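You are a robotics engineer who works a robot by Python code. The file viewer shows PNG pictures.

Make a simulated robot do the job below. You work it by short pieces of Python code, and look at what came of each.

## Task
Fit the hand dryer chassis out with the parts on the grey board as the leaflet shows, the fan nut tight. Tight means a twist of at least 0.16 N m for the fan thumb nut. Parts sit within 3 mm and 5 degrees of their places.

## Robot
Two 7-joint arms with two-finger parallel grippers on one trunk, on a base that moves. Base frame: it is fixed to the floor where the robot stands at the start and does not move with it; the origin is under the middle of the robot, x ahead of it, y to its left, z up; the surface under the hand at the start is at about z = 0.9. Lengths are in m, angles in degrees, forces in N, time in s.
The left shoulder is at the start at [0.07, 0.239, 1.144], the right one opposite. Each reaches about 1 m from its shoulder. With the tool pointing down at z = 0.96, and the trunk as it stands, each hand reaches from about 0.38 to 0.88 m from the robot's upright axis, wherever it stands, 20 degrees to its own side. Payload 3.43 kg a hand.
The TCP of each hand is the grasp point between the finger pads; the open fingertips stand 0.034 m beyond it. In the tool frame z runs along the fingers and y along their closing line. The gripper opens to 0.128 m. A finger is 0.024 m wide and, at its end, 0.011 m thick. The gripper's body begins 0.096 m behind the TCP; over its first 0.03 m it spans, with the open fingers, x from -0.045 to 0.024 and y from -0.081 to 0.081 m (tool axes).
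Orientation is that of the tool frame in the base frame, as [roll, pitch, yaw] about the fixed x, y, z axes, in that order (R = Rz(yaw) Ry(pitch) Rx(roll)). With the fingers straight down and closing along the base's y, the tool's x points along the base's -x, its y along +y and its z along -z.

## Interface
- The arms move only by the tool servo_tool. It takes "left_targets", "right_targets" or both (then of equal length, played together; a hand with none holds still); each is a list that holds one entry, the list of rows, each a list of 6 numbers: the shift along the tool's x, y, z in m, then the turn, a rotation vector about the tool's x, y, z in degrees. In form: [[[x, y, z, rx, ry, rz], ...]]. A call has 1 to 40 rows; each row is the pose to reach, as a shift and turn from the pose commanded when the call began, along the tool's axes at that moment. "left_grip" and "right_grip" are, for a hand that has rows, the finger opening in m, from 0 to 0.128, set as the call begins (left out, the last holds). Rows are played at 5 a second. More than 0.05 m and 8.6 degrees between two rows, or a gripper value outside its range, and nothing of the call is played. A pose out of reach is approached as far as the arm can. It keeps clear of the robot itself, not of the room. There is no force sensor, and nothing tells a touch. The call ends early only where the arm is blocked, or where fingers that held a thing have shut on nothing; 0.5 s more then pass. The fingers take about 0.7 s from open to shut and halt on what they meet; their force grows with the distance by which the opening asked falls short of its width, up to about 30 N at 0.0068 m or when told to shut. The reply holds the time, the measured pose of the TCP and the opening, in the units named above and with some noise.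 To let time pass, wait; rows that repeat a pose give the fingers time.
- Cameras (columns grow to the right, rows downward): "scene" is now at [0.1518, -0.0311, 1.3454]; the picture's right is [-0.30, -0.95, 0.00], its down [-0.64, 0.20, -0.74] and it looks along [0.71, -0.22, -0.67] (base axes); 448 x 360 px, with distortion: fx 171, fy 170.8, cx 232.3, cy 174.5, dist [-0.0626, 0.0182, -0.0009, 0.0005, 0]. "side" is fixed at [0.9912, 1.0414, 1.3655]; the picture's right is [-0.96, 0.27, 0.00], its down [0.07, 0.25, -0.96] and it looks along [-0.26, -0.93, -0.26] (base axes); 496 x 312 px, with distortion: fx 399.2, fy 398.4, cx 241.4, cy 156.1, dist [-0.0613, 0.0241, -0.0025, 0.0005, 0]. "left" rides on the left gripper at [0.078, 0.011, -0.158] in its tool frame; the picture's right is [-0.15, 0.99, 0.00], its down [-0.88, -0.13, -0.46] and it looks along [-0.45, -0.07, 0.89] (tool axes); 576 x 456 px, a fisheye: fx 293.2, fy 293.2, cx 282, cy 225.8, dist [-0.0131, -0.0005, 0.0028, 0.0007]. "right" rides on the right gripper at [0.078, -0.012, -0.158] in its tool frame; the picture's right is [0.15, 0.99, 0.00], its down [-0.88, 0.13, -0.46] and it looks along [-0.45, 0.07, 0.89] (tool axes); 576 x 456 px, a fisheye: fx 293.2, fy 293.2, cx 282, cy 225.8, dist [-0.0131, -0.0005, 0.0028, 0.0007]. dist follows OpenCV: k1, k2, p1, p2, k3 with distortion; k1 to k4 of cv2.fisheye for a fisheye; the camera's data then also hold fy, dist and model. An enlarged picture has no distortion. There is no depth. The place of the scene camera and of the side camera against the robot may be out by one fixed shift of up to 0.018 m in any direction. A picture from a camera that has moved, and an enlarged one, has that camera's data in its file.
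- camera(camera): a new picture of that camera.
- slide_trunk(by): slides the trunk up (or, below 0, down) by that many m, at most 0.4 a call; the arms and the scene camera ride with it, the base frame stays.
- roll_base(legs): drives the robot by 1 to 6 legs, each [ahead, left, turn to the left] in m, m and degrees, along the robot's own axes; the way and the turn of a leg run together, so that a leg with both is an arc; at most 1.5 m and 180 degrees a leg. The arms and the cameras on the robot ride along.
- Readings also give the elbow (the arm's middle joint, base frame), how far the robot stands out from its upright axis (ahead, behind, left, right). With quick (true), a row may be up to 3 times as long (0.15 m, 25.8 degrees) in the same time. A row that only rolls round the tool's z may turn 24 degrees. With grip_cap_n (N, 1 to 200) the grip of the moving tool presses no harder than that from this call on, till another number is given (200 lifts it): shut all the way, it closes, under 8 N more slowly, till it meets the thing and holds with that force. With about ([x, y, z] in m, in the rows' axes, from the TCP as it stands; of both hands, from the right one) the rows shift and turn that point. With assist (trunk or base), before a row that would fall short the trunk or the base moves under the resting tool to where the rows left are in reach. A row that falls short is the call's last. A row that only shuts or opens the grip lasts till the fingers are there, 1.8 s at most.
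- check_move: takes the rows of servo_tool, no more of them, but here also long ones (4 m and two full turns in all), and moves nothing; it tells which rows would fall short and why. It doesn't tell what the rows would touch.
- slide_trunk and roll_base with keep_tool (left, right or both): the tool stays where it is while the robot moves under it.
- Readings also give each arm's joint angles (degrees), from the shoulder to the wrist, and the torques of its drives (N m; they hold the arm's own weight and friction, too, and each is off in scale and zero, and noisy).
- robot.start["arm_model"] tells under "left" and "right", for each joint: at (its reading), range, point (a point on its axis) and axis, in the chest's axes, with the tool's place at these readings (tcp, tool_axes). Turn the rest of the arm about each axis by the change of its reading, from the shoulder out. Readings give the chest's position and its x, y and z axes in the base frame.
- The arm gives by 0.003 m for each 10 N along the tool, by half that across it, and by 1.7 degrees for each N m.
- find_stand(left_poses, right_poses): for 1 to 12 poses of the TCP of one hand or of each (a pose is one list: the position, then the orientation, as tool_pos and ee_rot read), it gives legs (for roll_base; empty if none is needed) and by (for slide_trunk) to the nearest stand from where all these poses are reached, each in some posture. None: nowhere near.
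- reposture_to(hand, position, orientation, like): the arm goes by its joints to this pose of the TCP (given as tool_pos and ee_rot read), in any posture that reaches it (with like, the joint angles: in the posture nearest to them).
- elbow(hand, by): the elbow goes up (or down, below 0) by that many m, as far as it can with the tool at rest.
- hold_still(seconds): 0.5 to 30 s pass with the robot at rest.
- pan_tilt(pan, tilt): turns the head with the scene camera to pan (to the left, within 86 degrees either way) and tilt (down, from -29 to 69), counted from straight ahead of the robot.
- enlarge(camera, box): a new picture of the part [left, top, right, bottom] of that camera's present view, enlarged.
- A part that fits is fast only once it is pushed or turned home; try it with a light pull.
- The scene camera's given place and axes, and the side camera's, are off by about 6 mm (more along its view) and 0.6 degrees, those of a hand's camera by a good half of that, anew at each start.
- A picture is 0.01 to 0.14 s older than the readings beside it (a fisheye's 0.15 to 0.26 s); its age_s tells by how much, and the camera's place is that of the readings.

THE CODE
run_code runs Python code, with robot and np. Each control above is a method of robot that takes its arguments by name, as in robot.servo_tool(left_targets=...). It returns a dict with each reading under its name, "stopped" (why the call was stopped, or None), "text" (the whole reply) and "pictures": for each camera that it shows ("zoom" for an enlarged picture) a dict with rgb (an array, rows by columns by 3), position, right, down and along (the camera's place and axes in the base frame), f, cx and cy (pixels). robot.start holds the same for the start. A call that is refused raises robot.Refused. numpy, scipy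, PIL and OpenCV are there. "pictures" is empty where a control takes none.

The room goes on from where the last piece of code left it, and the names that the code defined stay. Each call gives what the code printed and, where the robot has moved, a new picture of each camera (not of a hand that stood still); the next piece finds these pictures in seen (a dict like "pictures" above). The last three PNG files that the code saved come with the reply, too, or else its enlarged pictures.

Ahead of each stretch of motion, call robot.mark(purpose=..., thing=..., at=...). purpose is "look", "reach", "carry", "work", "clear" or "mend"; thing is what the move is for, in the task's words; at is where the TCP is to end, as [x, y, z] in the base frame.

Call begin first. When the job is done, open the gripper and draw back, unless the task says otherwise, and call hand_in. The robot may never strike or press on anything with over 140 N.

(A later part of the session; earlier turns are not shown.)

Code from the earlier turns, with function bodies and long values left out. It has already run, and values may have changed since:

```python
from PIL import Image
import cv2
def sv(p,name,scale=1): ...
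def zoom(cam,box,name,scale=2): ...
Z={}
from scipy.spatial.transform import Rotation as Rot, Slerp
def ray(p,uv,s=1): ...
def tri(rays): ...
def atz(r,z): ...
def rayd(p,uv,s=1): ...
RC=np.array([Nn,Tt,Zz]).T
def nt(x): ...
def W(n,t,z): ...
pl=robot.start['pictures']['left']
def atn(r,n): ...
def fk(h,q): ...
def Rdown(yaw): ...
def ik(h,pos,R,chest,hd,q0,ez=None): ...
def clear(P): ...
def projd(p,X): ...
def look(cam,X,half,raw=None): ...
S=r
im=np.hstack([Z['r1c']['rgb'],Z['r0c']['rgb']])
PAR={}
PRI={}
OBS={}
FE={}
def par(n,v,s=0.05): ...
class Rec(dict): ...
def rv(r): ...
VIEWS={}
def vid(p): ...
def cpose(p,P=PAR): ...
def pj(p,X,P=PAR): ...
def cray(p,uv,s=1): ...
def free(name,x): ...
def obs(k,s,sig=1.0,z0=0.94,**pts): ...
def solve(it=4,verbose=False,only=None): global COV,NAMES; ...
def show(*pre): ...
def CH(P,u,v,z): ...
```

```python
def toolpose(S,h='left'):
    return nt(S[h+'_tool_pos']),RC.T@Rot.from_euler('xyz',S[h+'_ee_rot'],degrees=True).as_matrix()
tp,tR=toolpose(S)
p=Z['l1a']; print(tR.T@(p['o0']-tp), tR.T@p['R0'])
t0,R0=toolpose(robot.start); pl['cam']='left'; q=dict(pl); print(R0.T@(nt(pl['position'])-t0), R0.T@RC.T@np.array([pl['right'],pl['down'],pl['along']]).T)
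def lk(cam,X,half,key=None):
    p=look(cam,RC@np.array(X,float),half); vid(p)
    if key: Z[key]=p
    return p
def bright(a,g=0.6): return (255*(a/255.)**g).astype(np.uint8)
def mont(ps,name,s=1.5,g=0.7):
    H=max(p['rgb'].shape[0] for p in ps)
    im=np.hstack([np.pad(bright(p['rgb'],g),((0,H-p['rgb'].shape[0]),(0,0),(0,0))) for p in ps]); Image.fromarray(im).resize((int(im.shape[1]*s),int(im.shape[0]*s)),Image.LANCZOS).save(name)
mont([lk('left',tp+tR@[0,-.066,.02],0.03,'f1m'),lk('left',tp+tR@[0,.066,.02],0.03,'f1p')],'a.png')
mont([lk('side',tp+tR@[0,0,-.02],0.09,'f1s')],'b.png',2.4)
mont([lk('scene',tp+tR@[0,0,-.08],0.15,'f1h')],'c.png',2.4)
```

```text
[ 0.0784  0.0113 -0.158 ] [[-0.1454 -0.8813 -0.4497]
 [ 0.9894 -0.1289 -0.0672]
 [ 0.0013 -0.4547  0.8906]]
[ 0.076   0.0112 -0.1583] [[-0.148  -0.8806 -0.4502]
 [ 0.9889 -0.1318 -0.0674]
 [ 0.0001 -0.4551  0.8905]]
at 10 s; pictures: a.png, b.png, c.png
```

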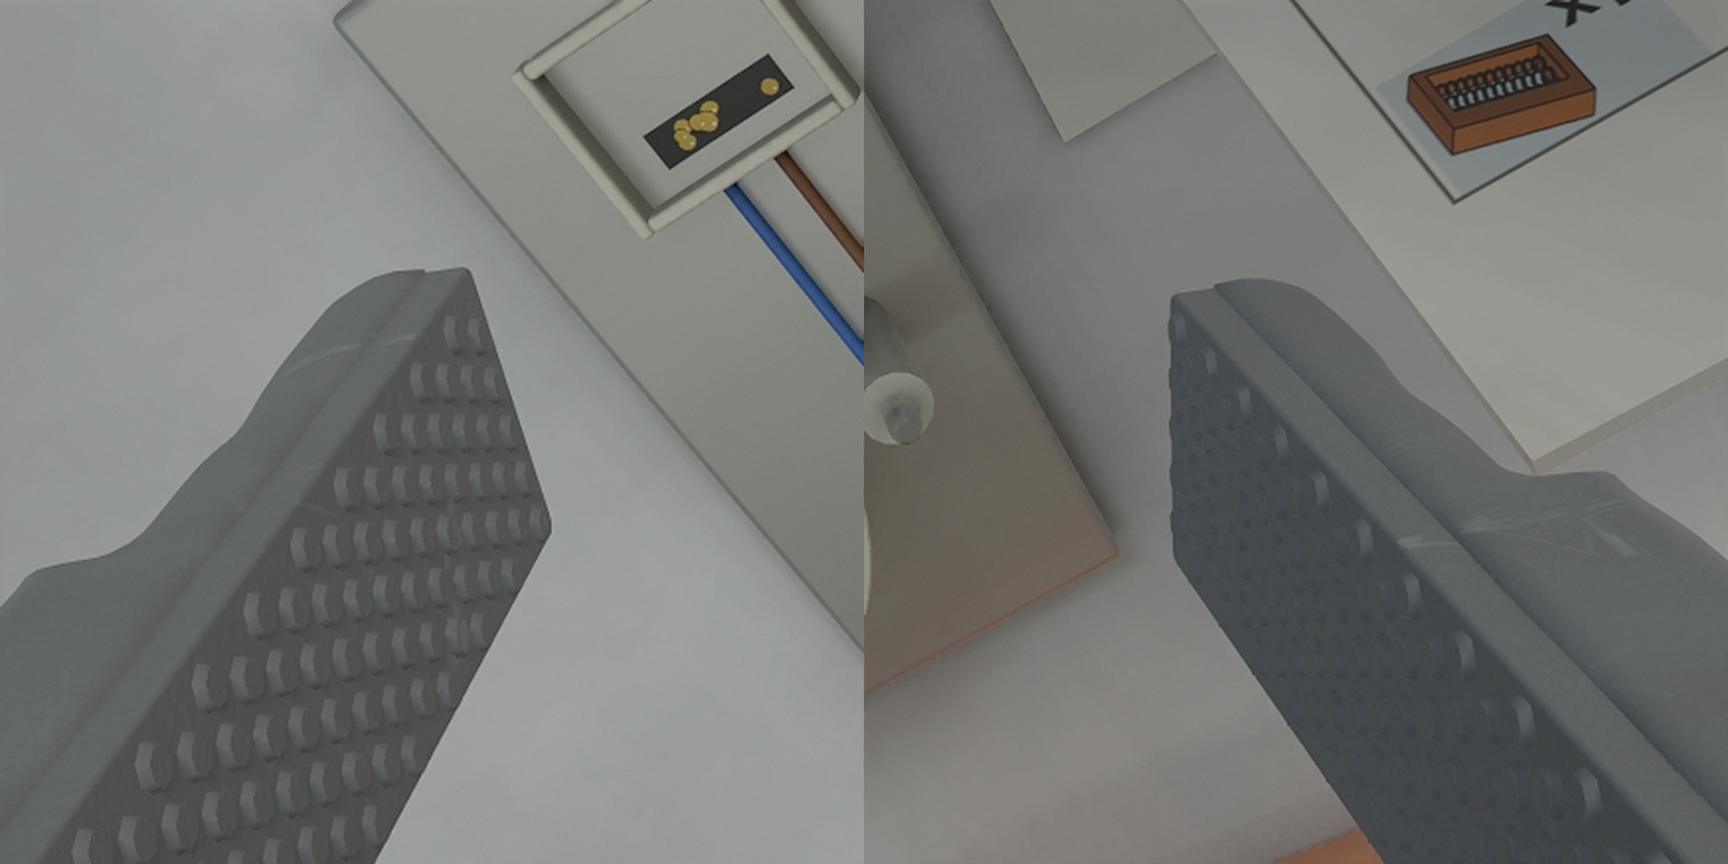

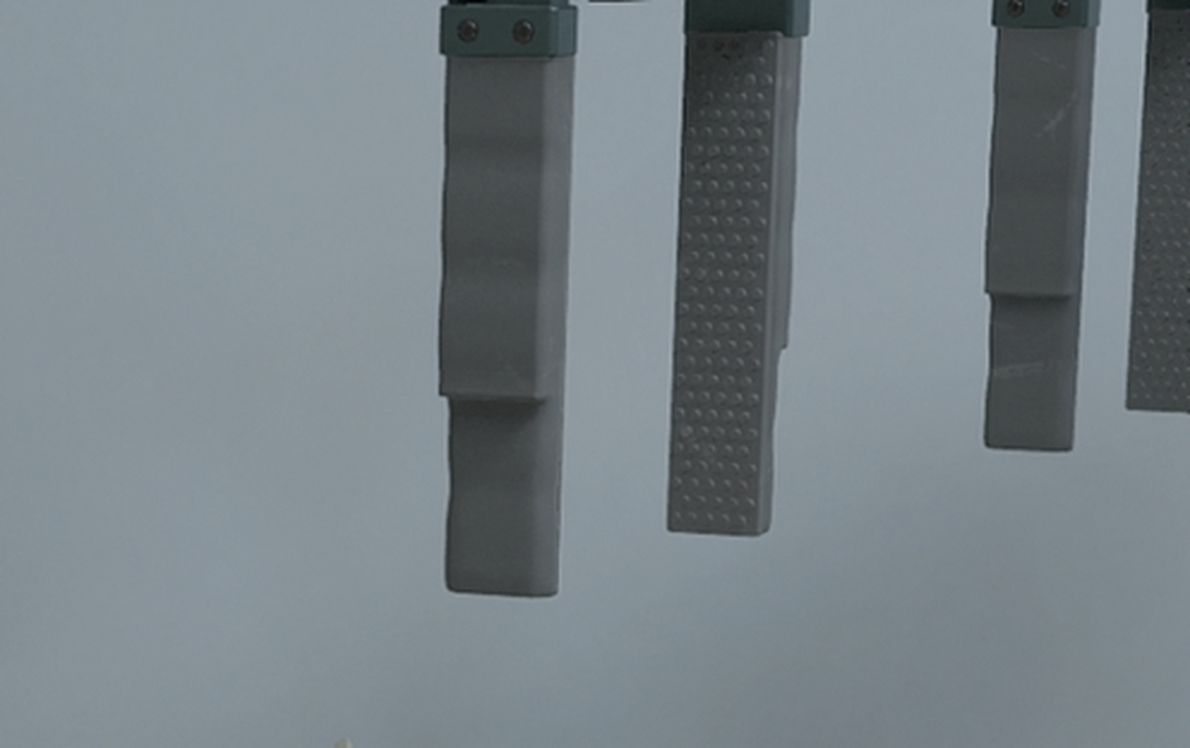

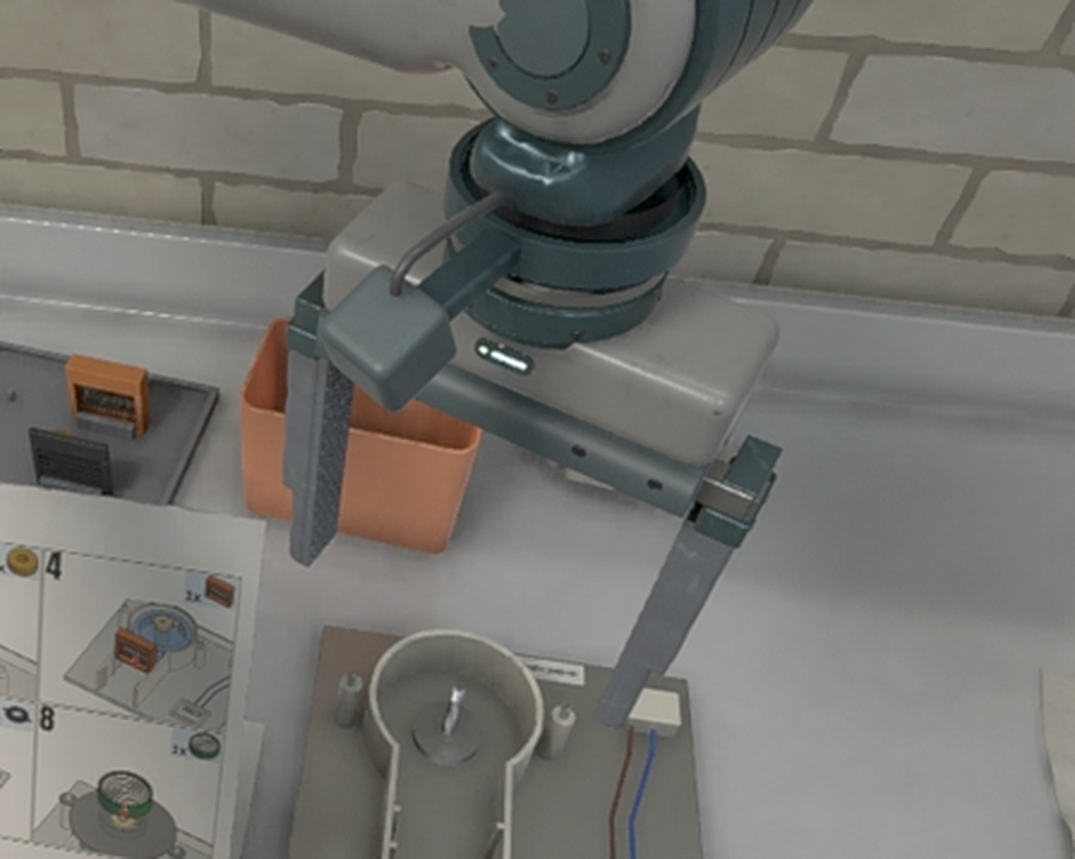

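```python
Mp=np.array([0.078,0.0115,-0.158]); 
U,_,Vt=np.linalg.svd(np.array([[-0.1465,-0.881,-0.450],[0.9892,-0.1303,-0.0668],[0,-0.455,0.8905]])); MR=U@Vt
def pjtool(p,X,P=PAR):
    o=Mp+MR@[P[f'left.p{i}'] for i in range(3)]; R=MR@rv([P[f'left.r{i}'] for i in range(3)])
    C=(np.atleast_2d(X)-o)@R; return C[:,:2]/C[:,2:]*p['f']+[p['cx'],p['cy']]
def vtool(p,P=PAR):
    o,R=cpose(p,P); mo=Mp+MR@[P[f'left.p{i}'] for i in range(3)]; mR=MR@rv([P[f'left.r{i}'] for i in range(3)])
    Rt=R@mR.T; return o-Rt@mo,Rt
par('fg.y',.0643,.0004);par('fg.w',.012,.0006);par('fg.z',.034,.0004)
def fo(k,sg,uv,s):
    q=(np.array(uv,float)+.5)/s-.5
    OBS[(k,'fn','ff')]=lambda P:(pjtool(Z[k],[[P['fg.w'],sg*P['fg.y'],P['fg.z']],[-P['fg.w'],sg*P['fg.y'],P['fg.z']]],P)-q).ravel()/1.5
fo('f1m',-1,[(468,266),(553,529)],1.5); fo('f1p',1,[(1171-864,294),(1174-864,561)],1.5)
solve(4); show('ch.','left','fg','hub','leaf'); print(OBS[('f1m','fn','ff')](PAR),OBS[('f1p','fn','ff')](PAR))
print(vtool(Z['l1a'])[0],tp)
# motion helpers, all in counter axes (n,t,z); psi=0: fingers close along t, camera toward the robot
def Rpsi(psi): return Rot.from_euler('xyz',[180,0,180+psi],degrees=True).as_matrix()
def psi_of(R): return np.degrees(np.arctan2(-R[1,0],-R[0,0]))
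CMD=[tp.copy(),tR.copy()]
LOG=[]
def rows_of(path):
    p0,R0=CMD
    return [list(map(float,np.r_[R0.T@(p-p0),np.degrees(Rot.from_matrix(R0.T@R).as_rotvec())])) for p,R in path]
def mkpath(wps,step=0.035,astep=7.5,rnd=0.04,ease=True):
    # wps: list of (n,t,z,psi); corners are rounded
    ps0=psi_of(CMD[1]); ps0+=360*round((PSI-ps0)/360)
    Pt=[np.r_[CMD[0],ps0]]+[np.array(w,float) for w in wps]; D=[Pt[0]]
    for i in range(1,len(Pt)):
        if i<len(Pt)-1:
            a,b,c=Pt[i-1:i+2]; fa=min(.5,rnd/max(1e-6,np.linalg.norm((a-b)[:3]))); fc=min(.5,rnd/max(1e-6,np.linalg.norm((c-b)[:3])))
            A=b+(a-b)*fa;C=b+(c-b)*fc; D+=list(np.linspace(D[-1],A,20)[1:])
            D+=[(1-u)**2*A+2*u*(1-u)*b+u*u*C for u in np.linspace(0,1,20)[1:]]
        else: D+=list(np.linspace(D[-1],Pt[i],20)[1:])
    D=np.array(D); d=np.diff(D,axis=0); c=np.r_[0,np.cumsum(np.maximum(np.linalg.norm(d[:,:3],axis=1)/step,np.abs(d[:,3])/astep))]
    L=c[-1]
    if ease and L>2:
        n=int(np.ceil(L+1.2)); w=np.ones(n); w[0]=.45;w[-1]=.35; s=np.cumsum(w)/w.sum()*L
    else: n=max(1,int(np.ceil(L))); s=np.linspace(0,L,n+1)[1:]
    Q=np.array([np.interp(s,c,D[:,j]) for j in range(4)]).T
    return [(q[:3],TILT@Rpsi(q[3])) for q in Q],Q[-1,3]
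TILT=np.eye(3); PSI=psi_of(tR)
def report(r):
    p,R=toolpose(r)
    print('t=%.1f'%r['clock'],'stopped',r['stopped'],'| pos',p,'psi %.1f'%psi_of(R),'tilt',np.degrees(R[:2,2]).round(2),'| cmd',CMD[0],'| grip',r['left_grip_width'])
    print('   q',r['left_joint angles'],'tau',r['left_joint torques'],'elbow',nt(r['left_elbow']).round(3),'chest z',r['chest position'][2])
def play(path,grip=None,cap=None,quiet=False,**kw):
    global S
    a=dict(left_targets=[rows_of(path)],**kw)
    if grip is not None:a['left_grip']=grip
    if cap is not None:a['grip_cap_n']=cap
    S=robot.servo_tool(**a); CMD[0],CMD[1]=path[-1][0].copy(),path[-1][1].copy()
    LOG.append((CMD[0].copy(),CMD[1].copy(),{k:v for k,v in S.items() if k!='pictures'}))
    if not quiet: report(S)
    if S['stopped']: print(S['text'])
    return S
def go(*wps,grip=None,cap=None,check=False,quiet=False,**kw):
    global PSI
    path,ps=mkpath(wps,**kw)
    if check: print(len(path),robot.check_move(left_targets=[rows_of(path)])['text']); return
    PSI=ps; return play(path,grip,cap,quiet)
print(PSI)
go((0.66,0.05,1.245,-16),(0.75,0.3,1.19,-5),(0.748,0.4155,1.10,0),check=True,rnd=.1)
```

```text
ch.n=608.93(1.18)  ch.t=-92.21(0.74)  ch.yaw=0.11(0.09)  ch.zw=956.93(1.80)  ch.zp=912.19(1.88)  ch.zpost=957.82(1.82)  ch.zpin=969.36(1.79)  ch.zs=973.02(1.79)  ch.vp=65.75(0.21)  ch.vr=30.11(0.10)  ch.u1=-143.02(0.46)  ch.u2=-132.02(0.43)  ch.u3=-103.27(0.35)  ch.u4=-80.34(0.29)  ch.su=-109.73(0.38)  ch.sv=-109.69(0.31)  ch.sa=17.95(0.10)  ch.sb=22.39(0.10)  ch.sz=919.40(1.86)
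left.p0=1.07(0.57)  left.r0=0.03(0.14)  left.p1=-3.61(0.55)  left.r1=-0.09(0.14)  left.p2=-0.49(1.11)  left.r2=0.23(0.07)
fg.y=64.58(0.33)  fg.w=11.78(0.11)  fg.z=33.90(0.39)
hub.n=747.02(1.83)  hub.t=415.71(2.12)  hub.z=944.77(2.17)
leafTR.n=558.92(1.02)  leafTR.t=26.62(0.58)  leafTR.z=1164.44(1.65)
[ 0.0503 -0.0933  0.1221  0.1101] [-0.113  -0.0009 -0.0538 -0.1054]
[ 0.4966 -0.0623  1.2277] [ 0.4972 -0.0622  1.2276]
-24.1
19 every row is in reach
at 10 s; pictures: scene, side
```

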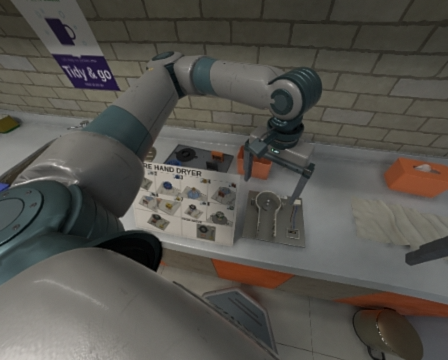

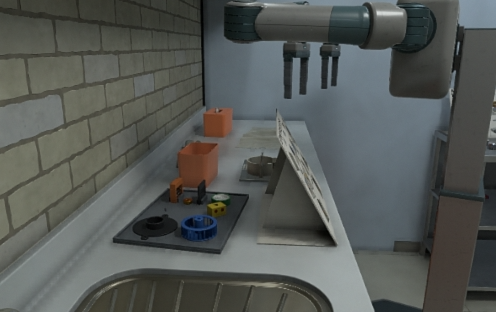

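```python
def mark(purpose,thing,X): robot.mark(purpose=purpose,thing=thing,at=[float(v) for v in RC@np.array(X[:3],float)])
mark('reach','fan',(0.747,0.4157,0.957))
go((0.64,0.06,1.25,-17),(0.74,0.3,1.21,-5),(0.747,0.4157,1.15,0),grip=0.036,rnd=.1)
p=lk('left',(0.747,0.4157,0.93),0.07,'l2a'); print(vtool(p)[0]); mont([p],'a.png',2)
mont([lk('left',(0.81,0.22,0.93),0.08,'l2b')],'b.png',2)
mont([lk('left',(0.72,0.26,0.93),0.08,'l2c')],'c.png',2)
p=lk('left',(0.866,0.392,0.91),0.085,'l2d')
```

```text
t=15.1 stopped None | pos [0.7453 0.4163 1.1495] psi -0.0 tilt [-0.1  0. ] | cmd [0.747  0.4157 1.15  ] | grip 0.0367
   q [76.6, 88.3, -79.6, 94.7, 89.4, -87.2, 30.4] tau [10.79, 7.06, 8.96, 0.28, -0.09, 0.07, 0.03] elbow [0.438 0.56  1.408] chest z 1.4101
[0.7453 0.4174 1.1506]
at 15 s; pictures: scene, left, side, a.png, b.png, c.png
```

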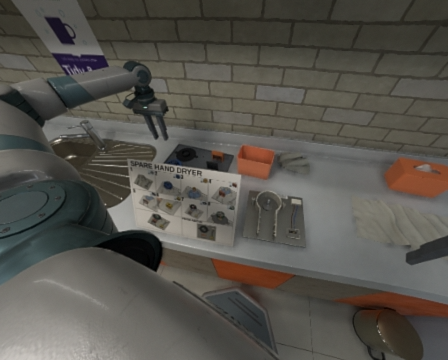

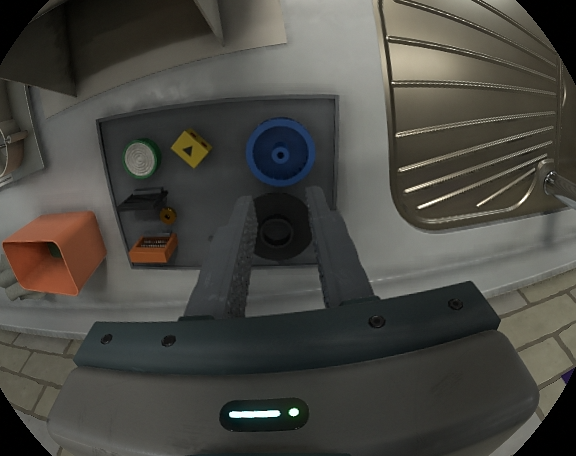

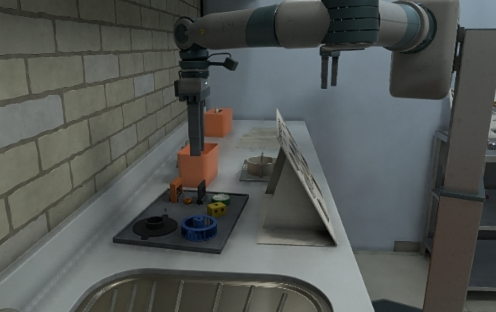

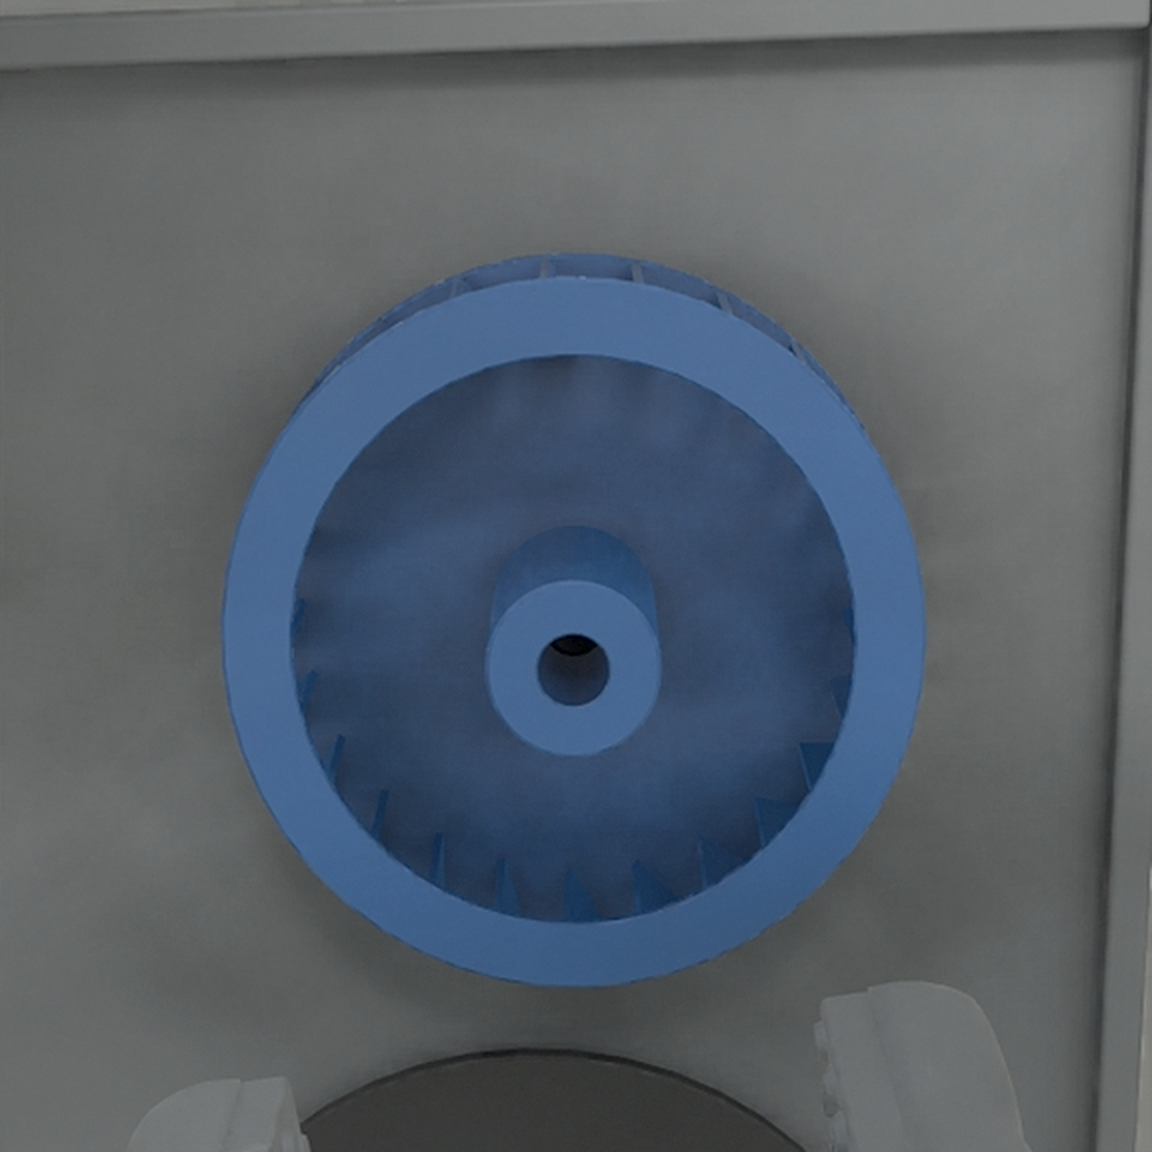

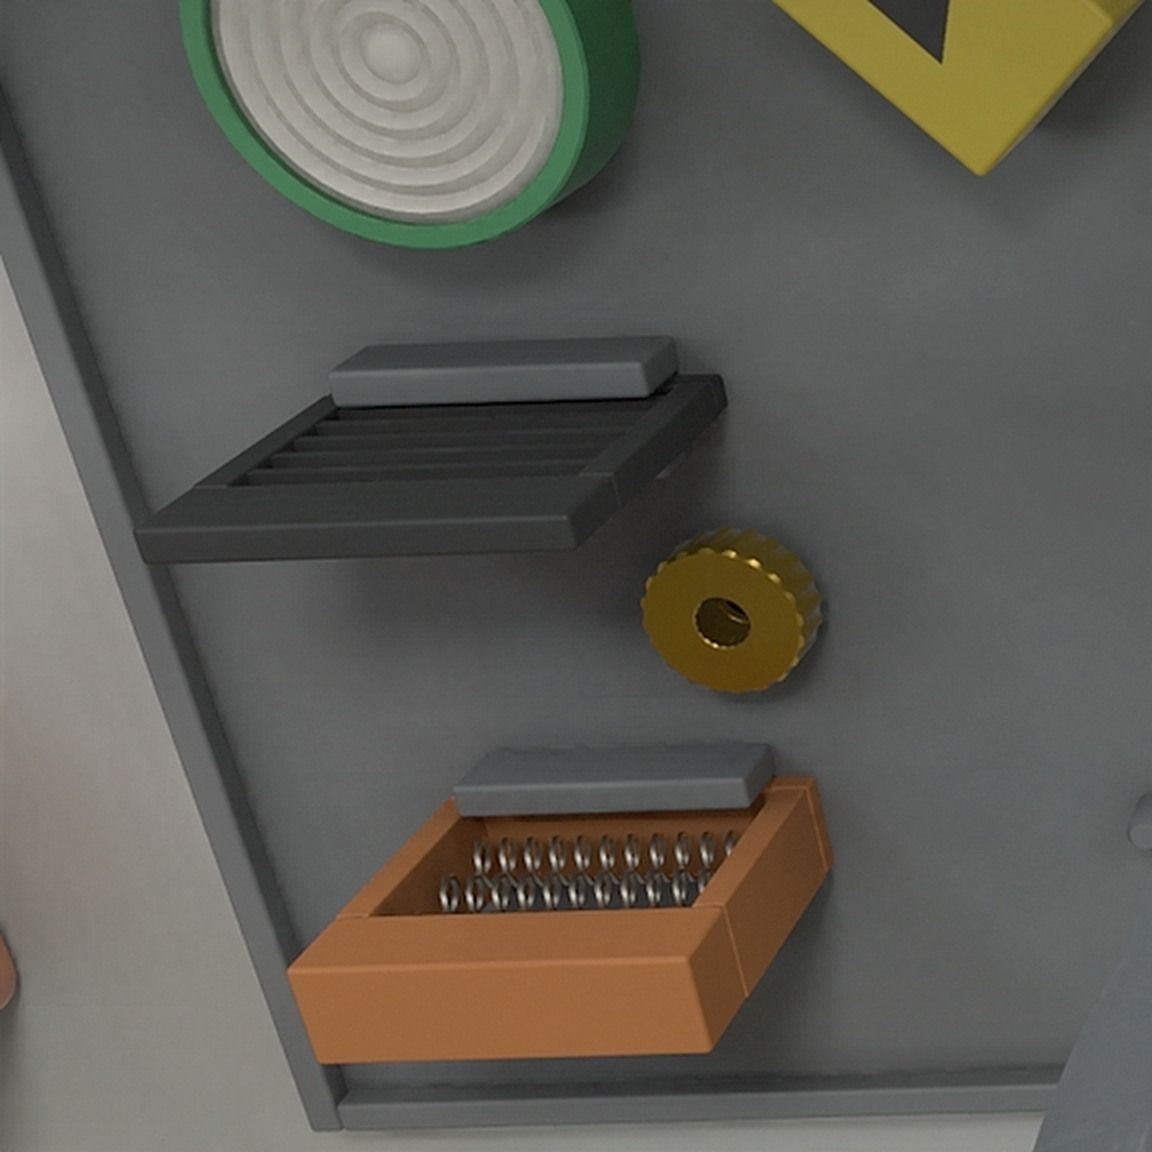

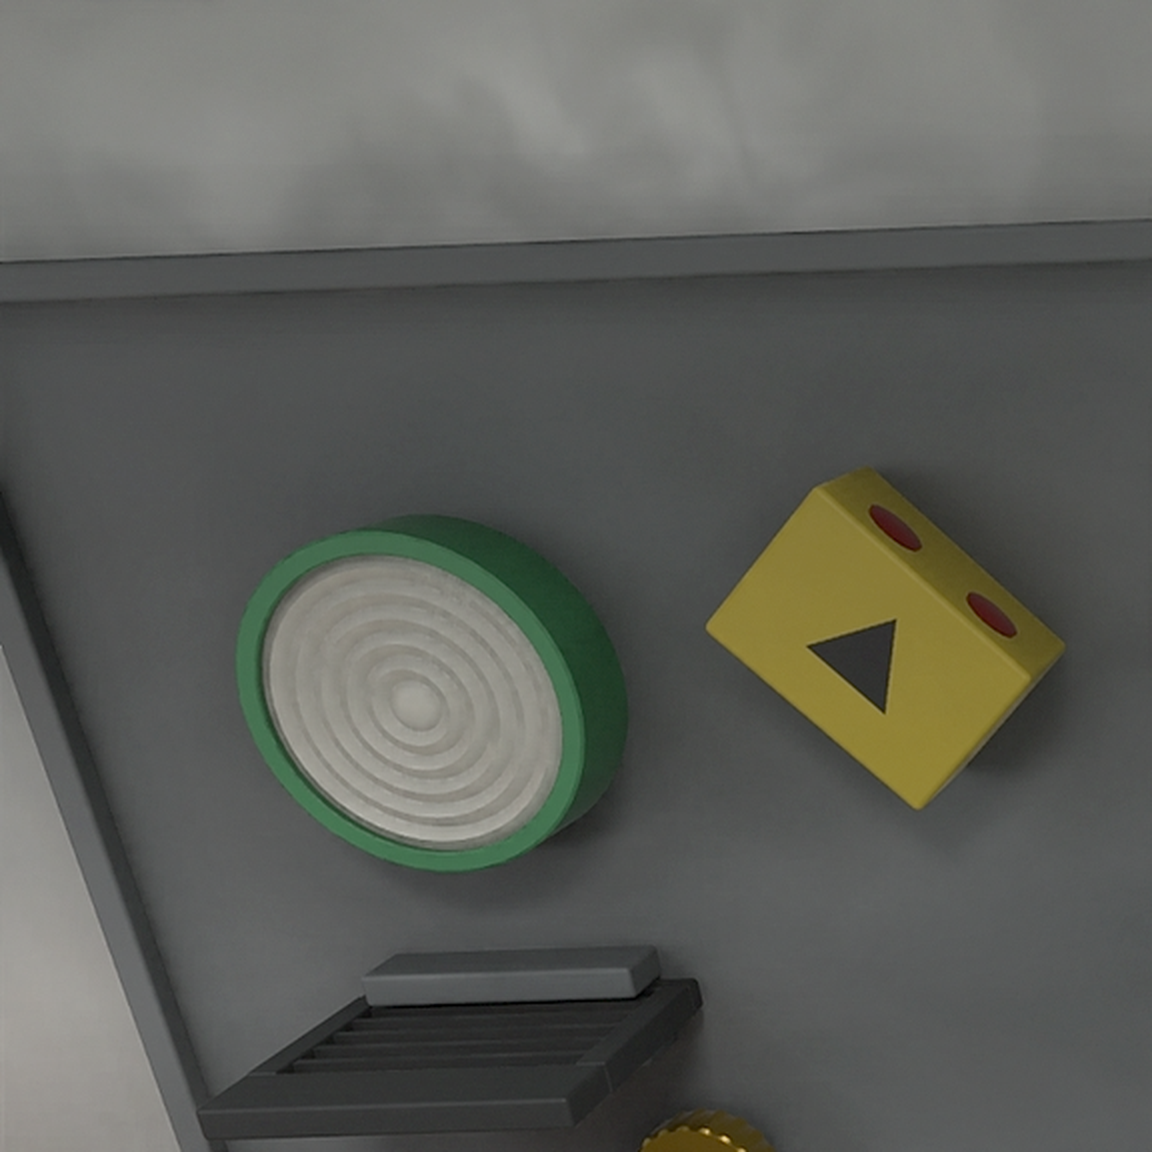

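```python
from scipy.ndimage import map_coordinates, gaussian_filter
obs('l2a',2,hub=(573,669))
obs('l2b',2,filt=(388,54),tri1=(942,64),nut=(722,622),hNL=(689,956),hFL=(711,1051),hNR=(290,970),hFR=(322,1063),gNL=(567,515),gFL=(576,549),gNR=(135,531),gFR=(147,563),hbNL=(813,777),gbNL=(720,374))
obs('l2c',2,filt=(416,706),tri1=(885,714),tri2=(807,647),tri3=(897,618),y1=(818,487),y2=(1031,679),y3=(920,810),y4=(705,628),y2b=(1066,647))
obs('l1d',2,gNL=(651,521),gFL=(654,541),gNR=(363,632),gFR=(368,650),y2=(902,93),y3=(793,226),y4=(641,157))
obs('s1',2.4,gNL=(586,243),gFL=(559,241),gNR=(677,141),gFR=(653,140),hbNL=(239,496),gbNL=(594,525),y1=(981,529),y2=(775,578),y3=(695,521),y4=(899,474),y2b=(779,716))
solve(4,True); show('ch.','left','hub','nut','filt','collar','ear','tri','hN','hF','hb','gN','gF','gb','y','leaf')
def edges(p,uv,nrm,rng=6,pol=0,thr=2.0,sig=0.8):
    if 'sm' not in p: p['sm']=gaussian_filter(255*(p['rgb']/255.)**.7,(sig,sig,0))
    d=np.arange(-rng,rng+.01,.25); tg=nrm[:,::-1]*[1,-1]; V=0
    for w in (-1.5,0,1.5):
        q=uv[:,None]+nrm[:,None]*d[None,:,None]+w*tg[:,None]
        V=V+np.stack([map_coordinates(p['sm'][...,c],[q[...,1],q[...,0]],order=1,mode='nearest') for c in range(3)],-1)/3
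    G=gaussian_filter(np.gradient(V,.25,axis=1),(0,2,0)); g=np.linalg.norm(G,axis=2)/3**.5 if pol==0 else pol*G.mean(2)
    i=g.argmax(1); H,Wd=p['rgb'].shape[:2]; e=uv+nrm*d[i][:,None]
    ok=(g.max(1)>thr)&(i>0)&(i<len(d)-1)&(e[:,0]>2)&(e[:,0]<Wd-3)&(e[:,1]>2)&(e[:,1]<H-3)
    return e,ok
EDG={}
def eobs(k,name,curve,s,rng=6,pol=0,thr=2.0,sig=0.5,prj=None):
    p=Z[k]; prj=prj or pj; s=np.array(s,float); uv=prj(p,curve(PAR,s)); tg=prj(p,curve(PAR,s+1e-3))-uv; tg/=np.linalg.norm(tg,axis=1)[:,None]; nr=tg[:,::-1]*[-1,1]
    e,ok=edges(p,uv,nr,rng,pol,thr); e,nr,s=e[ok],nr[ok],s[ok]
    if ok.sum()<3: OBS.pop((k,name),None); EDG.pop((k,name),None); print('no edge',k,name); return
    w=sig*max(1,np.sqrt(len(s)/4))
    f=lambda P:((prj(p,curve(P,s),P)-e)*nr).sum(1)/w
    f.hub=0.6/w; f.w=w; OBS[(k,name)]=f; EDG[(k,name)]=(e,curve,s,prj)
def circ(c,r,z): return lambda P,s:np.stack([P[c+'.n']+P[r]*np.cos(np.radians(s)),P[c+'.t']+P[r]*np.sin(np.radians(s)),P[z]+0*s],1)
def over(k,s=2,extra=(),g=.7,pts=()):
    p=Z[k]; im=cv2.resize(bright(p['rgb'],g),None,fx=s,fy=s,interpolation=cv2.INTER_CUBIC)
    T=lambda uv:np.round(((np.clip(uv,-5000,5000)+.5)*s-.5)*16).astype(np.int32)
    for (kk,n),(e,c,ss,prj) in EDG.items():
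        if kk==k:
            for q in T(prj(p,c(PAR,ss))): cv2.circle(im,tuple(map(int,q)),24,(255,0,0),-1,cv2.LINE_AA,4)
            for q in T(e): cv2.circle(im,tuple(map(int,q)),14,(0,255,0),-1,cv2.LINE_AA,4)
    for X in extra: cv2.polylines(im,[T(pj(p,np.array(X)))],False,(255,255,0),1,cv2.LINE_AA,4)
    for X in pts: cv2.circle(im,tuple(map(int,T(pj(p,X))[0])),32,(255,0,255),-1,cv2.LINE_AA,4)
    return im
def save(name,*ims):
    H=max(i.shape[0] for i in ims); Image.fromarray(np.hstack([np.pad(i,((0,H-i.shape[0]),(0,0),(0,0))) for i in ims])).save(name)
for n,v in {'fan.ro':.045,'fan.ri':.036,'fan.zr':.937,'fan.rh':.011,'fan.rb':.0045,'fan.z0':.905,'fan.z1':.908}.items(): par(n,v,.01)
A=np.arange(0,360,6)
for rng in (7,3):
    for k in ('l2a','s3','l1e'):
        a=A if k!='l1e' else np.arange(-120,100,6)
        eobs(k,'ro',circ('hub','fan.ro','fan.zr'),a,rng); eobs(k,'ri',circ('hub','fan.ri','fan.zr'),a,rng)
        eobs(k,'rh',circ('hub','fan.rh','hub.z'),A[::2],3); eobs(k,'rb',circ('hub','fan.rb','hub.z'),A[::3],3)
    eobs('s3','z0',circ('hub','fan.ro','fan.z0'),np.arange(40,160,5),rng); eobs('l1e','z0',circ('hub','fan.ro','fan.z0'),np.arange(-130,-50,5),rng)
    solve(2)
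show('hub','fan','left','ch.n','ch.t','ch.z'); print(vtool(Z['l2a'])[0])
save('a.png',over('l2a',1.3),over('l1e',1.3)); save('b.png',over('s3',2.4))
```

```text
l1a ('shaft', 'postL') rms 0.62 max 1.48 postR
l1b ('L1', 'L2') rms 0.29 max 0.72 L1
l1c ('pNL', 'pFL') rms 0.42 max 0.83 R1
r0a ('shaft', 'postL') rms 0.47 max 1.04 pinL
r0b ('L1', 'L2') rms 0.21 max 0.36 L3
r0c ('pNL', 'pFL') rms 0.50 max 0.84 pNR
r1a ('shaft', 'postL') rms 0.53 max 1.16 R3
r1b ('L1', 'L2') rms 0.55 max 1.59 R1
r1c ('pNL', 'pFL') rms 0.40 max 1.06 sNR
c2 ('shaft', 'pinL') rms 0.51 max 1.09 postR
c1 ('shaft', 'pinL') rms 0.30 max 0.91 pinR
s1 ('filt', 'tri1') rms 0.31 max 0.67 filt
s2 ('ear1', 'ear2') rms 0.27 max 0.35 ear2
s3 ('hub',) rms 0.10 max 0.11 hub
l2 ('filt',) rms 0.41 max 0.57 filt
l2 ('leafTR',) rms 0.05 max 0.05 leafTR
l1d ('filt', 'tri1') rms 0.30 max 0.60 hFL
l1e ('hub', 'ear1') rms 0.42 max 0.70 ear1
l1g ('leafTR',) rms 0.05 max 0.06 leafTR
l1 ('leafTR',) rms 0.31 max 0.44 leafTR
l3 ('leafTR',) rms 0.21 max 0.22 leafTR
b0 ('ear1', 'ear2') rms 0.35 max 0.83 collar
f1m ('fn', 'ff') rms 0.13 max 0.21 ff
f1p ('fn', 'ff') rms 0.13 max 0.21 ff
l2a ('hub',) rms 0.11 max 0.15 hub
l2b ('filt', 'tri1') rms 0.28 max 0.68 hFL
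l2c ('filt', 'tri1') rms 0.31 max 0.86 filt
l1d ('gNL', 'gFL') rms 0.23 max 0.54 y2
s1 ('gNL', 'gFL') rms 0.34 max 0.90 y2b
ch.n=609.49(0.85)  ch.t=-91.91(0.56)  ch.yaw=0.14(0.07)  ch.zw=956.86(1.49)  ch.zp=911.95(1.56)  ch.zpost=957.93(1.48)  ch.zpin=969.46(1.47)  ch.zs=973.12(1.48)  ch.vp=65.78(0.15)  ch.vr=30.13(0.08)  ch.u1=-143.10(0.32)  ch.u2=-132.09(0.31)  ch.u3=-103.31(0.26)  ch.u4=-80.37(0.22)  ch.su=-109.68(0.28)  ch.sv=-109.70(0.23)  ch.sa=17.97(0.09)  ch.sb=22.40(0.09)  ch.sz=919.16(1.55)
left.p0=0.52(0.33)  left.r0=0.00(0.13)  left.p1=-3.68(0.52)  left.r1=0.04(0.08)  left.p2=-0.55(1.10)  left.r2=0.26(0.05)
hub.n=747.24(0.85)  hub.t=416.45(0.57)  hub.z=945.99(1.47)
nut.n=816.71(0.98)  nut.t=229.02(0.82)  nut.z=919.64(1.57)
filt.n=718.94(0.84)  filt.t=214.51(0.56)  filt.z=925.22(1.39)
collar.n=867.22(1.06)  collar.t=392.71(0.78)  collar.z=925.37(1.55)
ear1.n=875.19(1.11)  ear1.t=458.38(0.84)  ear1.z=909.55(1.60)  ear2.n=859.65(1.04)  ear2.t=326.53(0.72)  ear2.z=909.68(1.52)
tri1.n=730.82(0.83)  tri1.t=297.50(0.54)  tri1.z=934.89(1.41)  tri2.n=718.20(0.83)  tri2.t=288.04(0.56)  tri2.z=934.86(1.41)  tri3.n=716.10(0.83)  tri3.t=304.03(0.56)  tri3.z=934.69(1.41)
hNL.n=852.78(0.93)  hNL.t=228.64(0.64)  hNL.z=965.88(1.43)  hNR.n=845.47(0.93)  hNR.t=166.92(0.67)  hNR.z=966.31(1.42)
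hFL.n=869.81(0.96)  hFL.t=226.48(0.65)  hFL.z=966.09(1.44)  hFR.n=862.48(0.95)  hFR.t=164.93(0.68)  hFR.z=966.33(1.43)
hbNL.n=852.99(1.05)  hbNL.t=228.01(0.86)  hbNL.z=906.62(1.61)
gNL.n=778.98(0.84)  gNL.t=237.02(0.59)  gNL.z=966.15(1.38)  gNR.n=771.89(0.84)  gNR.t=175.30(0.62)  gNR.z=966.23(1.37)
gFL.n=784.24(0.85)  gFL.t=236.51(0.59)  gFL.z=966.30(1.38)  gFR.n=776.86(0.85)  gFR.t=174.99(0.62)  gFR.z=966.41(1.37)
gbNL.n=779.00(0.95)  gbNL.t=236.91(0.79)  gbNL.z=906.71(1.56)
y1.n=694.20(0.83)  y1.t=297.28(0.66)  y1.z=933.88(1.51)  y2.n=729.10(0.85)  y2.t=322.97(0.57)  y2.z=933.76(1.42)  y3.n=747.88(0.86)  y3.t=298.02(0.58)  y3.z=933.69(1.42)  y4.n=712.89(0.83)  y4.t=271.79(0.56)  y4.z=933.79(1.40)  y2b.n=729.07(0.90)  y2b.t=322.74(0.68)  y2b.z=906.20(1.53)
leafTR.n=558.95(0.76)  leafTR.t=26.64(0.52)  leafTR.z=1164.87(1.44)
hub.n=747.27(0.77)  hub.t=416.48(0.50)  hub.z=946.33(1.33)
fan.ro=45.06(0.10)  fan.ri=36.09(0.09)  fan.zr=936.26(1.34)  fan.rh=10.95(0.06)  fan.rb=4.45(0.05)  fan.z0=906.87(1.37)  fan.z1=908.00(10.00)
left.p0=0.37(0.29)  left.r0=-0.02(0.11)  left.p1=-3.77(0.44)  left.r1=0.08(0.07)  left.p2=-0.49(1.09)  left.r2=0.26(0.05)
ch.n=609.93(0.75)
ch.t=-91.82(0.52)
ch.zw=956.36(1.41)  ch.zp=911.36(1.47)  ch.zpost=957.49(1.40)  ch.zpin=969.02(1.39)  ch.zs=972.67(1.40)
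[0.7452 0.4174 1.1505]
at 15 s; pictures: a.png, b.png
```

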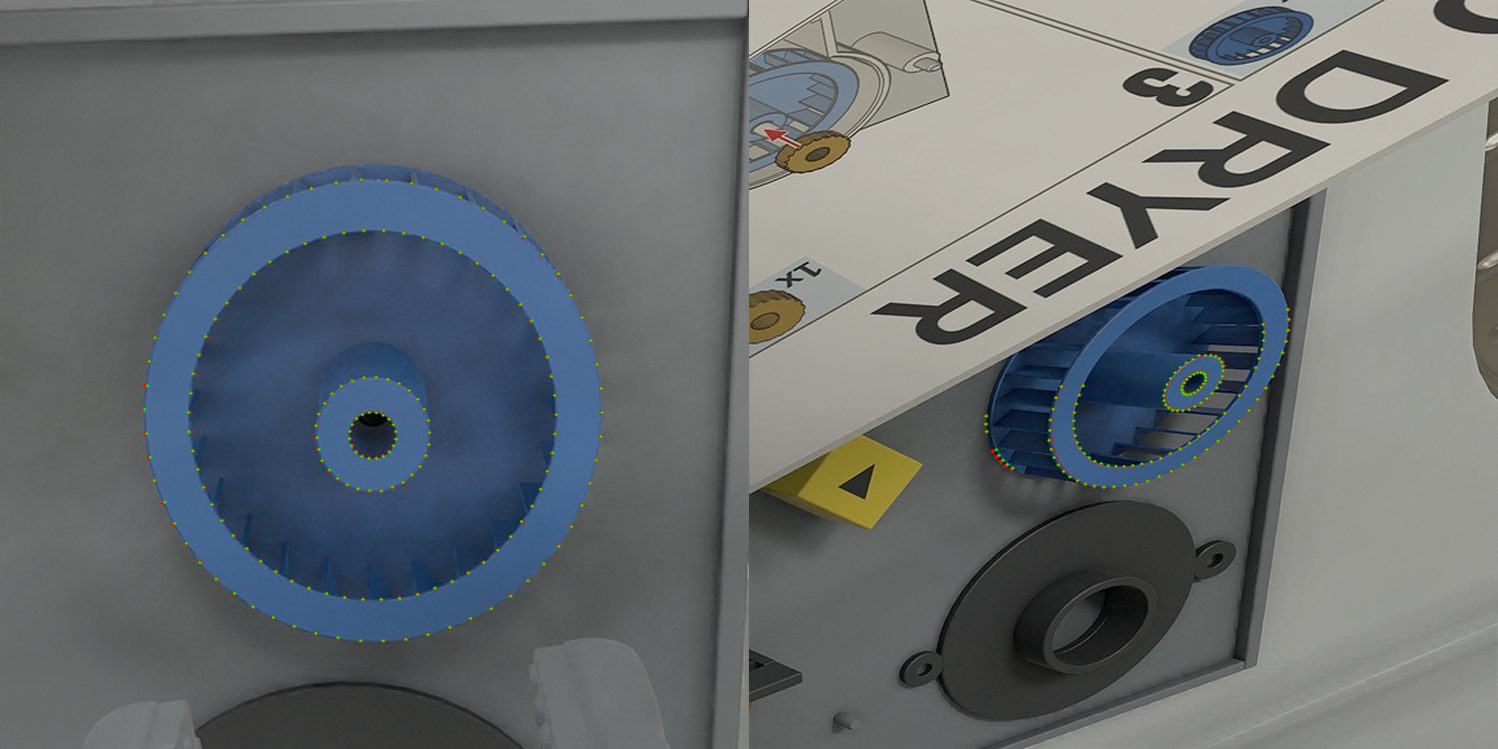

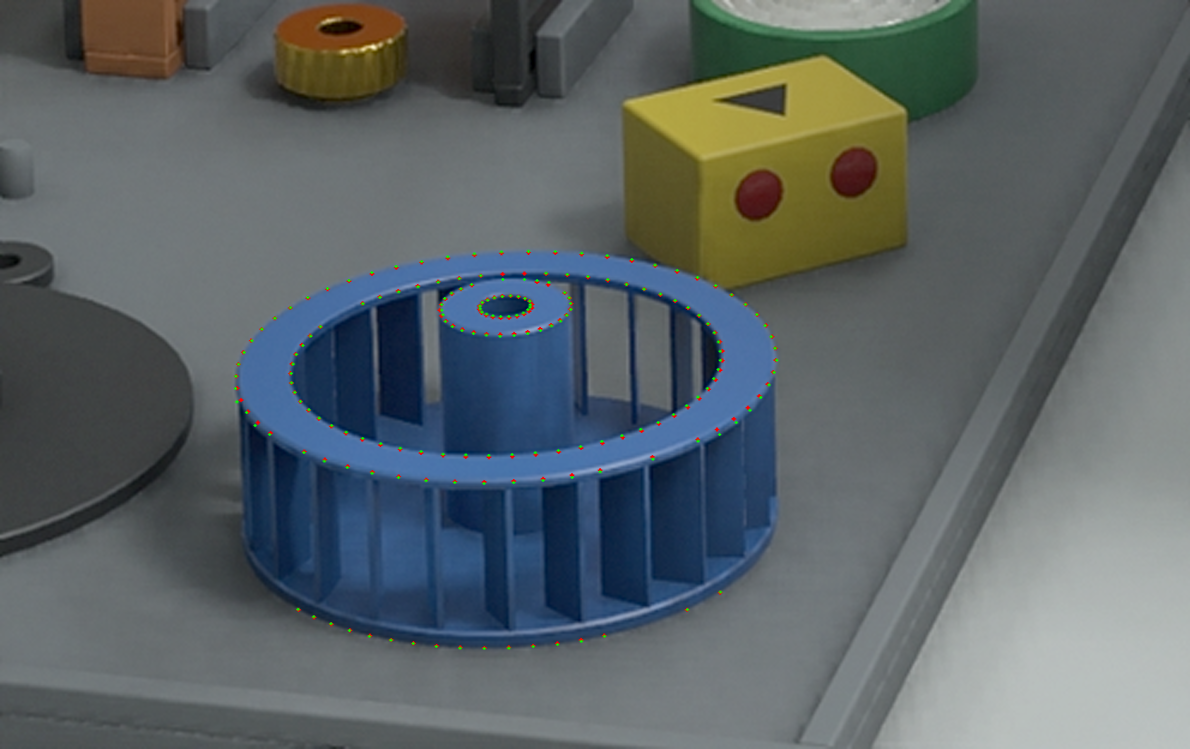

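```python
go((0.7487,0.4157,1.02,0),(0.7487,0.4157,0.959,0),grip=0.032,step=0.03)
p=lk('left',(0.747,0.4165,0.935),0.055,'l3a'); print(vtool(p)[0])
def fanobs(k,rng):
    a=np.arange(140,221,4)
    eobs(k,'ro',circ('hub','fan.ro','fan.zr'),a,rng); eobs(k,'ri',circ('hub','fan.ri','fan.zr'),a,rng)
    eobs(k,'rh',circ('hub','fan.rh','hub.z'),A[::2],rng); eobs(k,'rb',circ('hub','fan.rb','hub.z'),A[::3],rng)
fanobs('l3a',8); solve(2); fanobs('l3a',3); solve(2); show('hub','left'); print(vtool(p))
save('a.png',over('l3a',2))
mont([lk('side',(0.747,0.4165,0.945),0.05,'s4')],'b.png',2.4)
```

```text
t=17.2 stopped None | pos [0.7469 0.4175 0.9589] psi -0.0 tilt [-0.  0.] | cmd [0.7487 0.4157 0.959 ] | grip 0.0324
   q [64.1, 80.7, -93.8, 85.4, 87.9, -60.3, 29.5] tau [12.08, 11.09, 7.02, -0.76, -0.16, 0.11, 0.04] elbow [0.475 0.533 1.363] chest z 1.4114
[0.747  0.4179 0.9606]
hub.n=747.82(0.59)  hub.t=416.83(0.34)  hub.z=946.14(1.20)
left.p0=0.28(0.27)  left.r0=-0.06(0.09)  left.p1=-3.93(0.39)  left.r1=0.11(0.06)  left.p2=-0.52(1.09)  left.r2=0.27(0.05)
(array([0.7467, 0.4177, 0.9605]), array([[-1.    ,  0.001 , -0.0013],
       [ 0.001 ,  1.    ,  0.0014],
       [ 0.0013,  0.0014, -1.    ]]))
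at 17 s; pictures: scene, left, side, a.png, b.png
```

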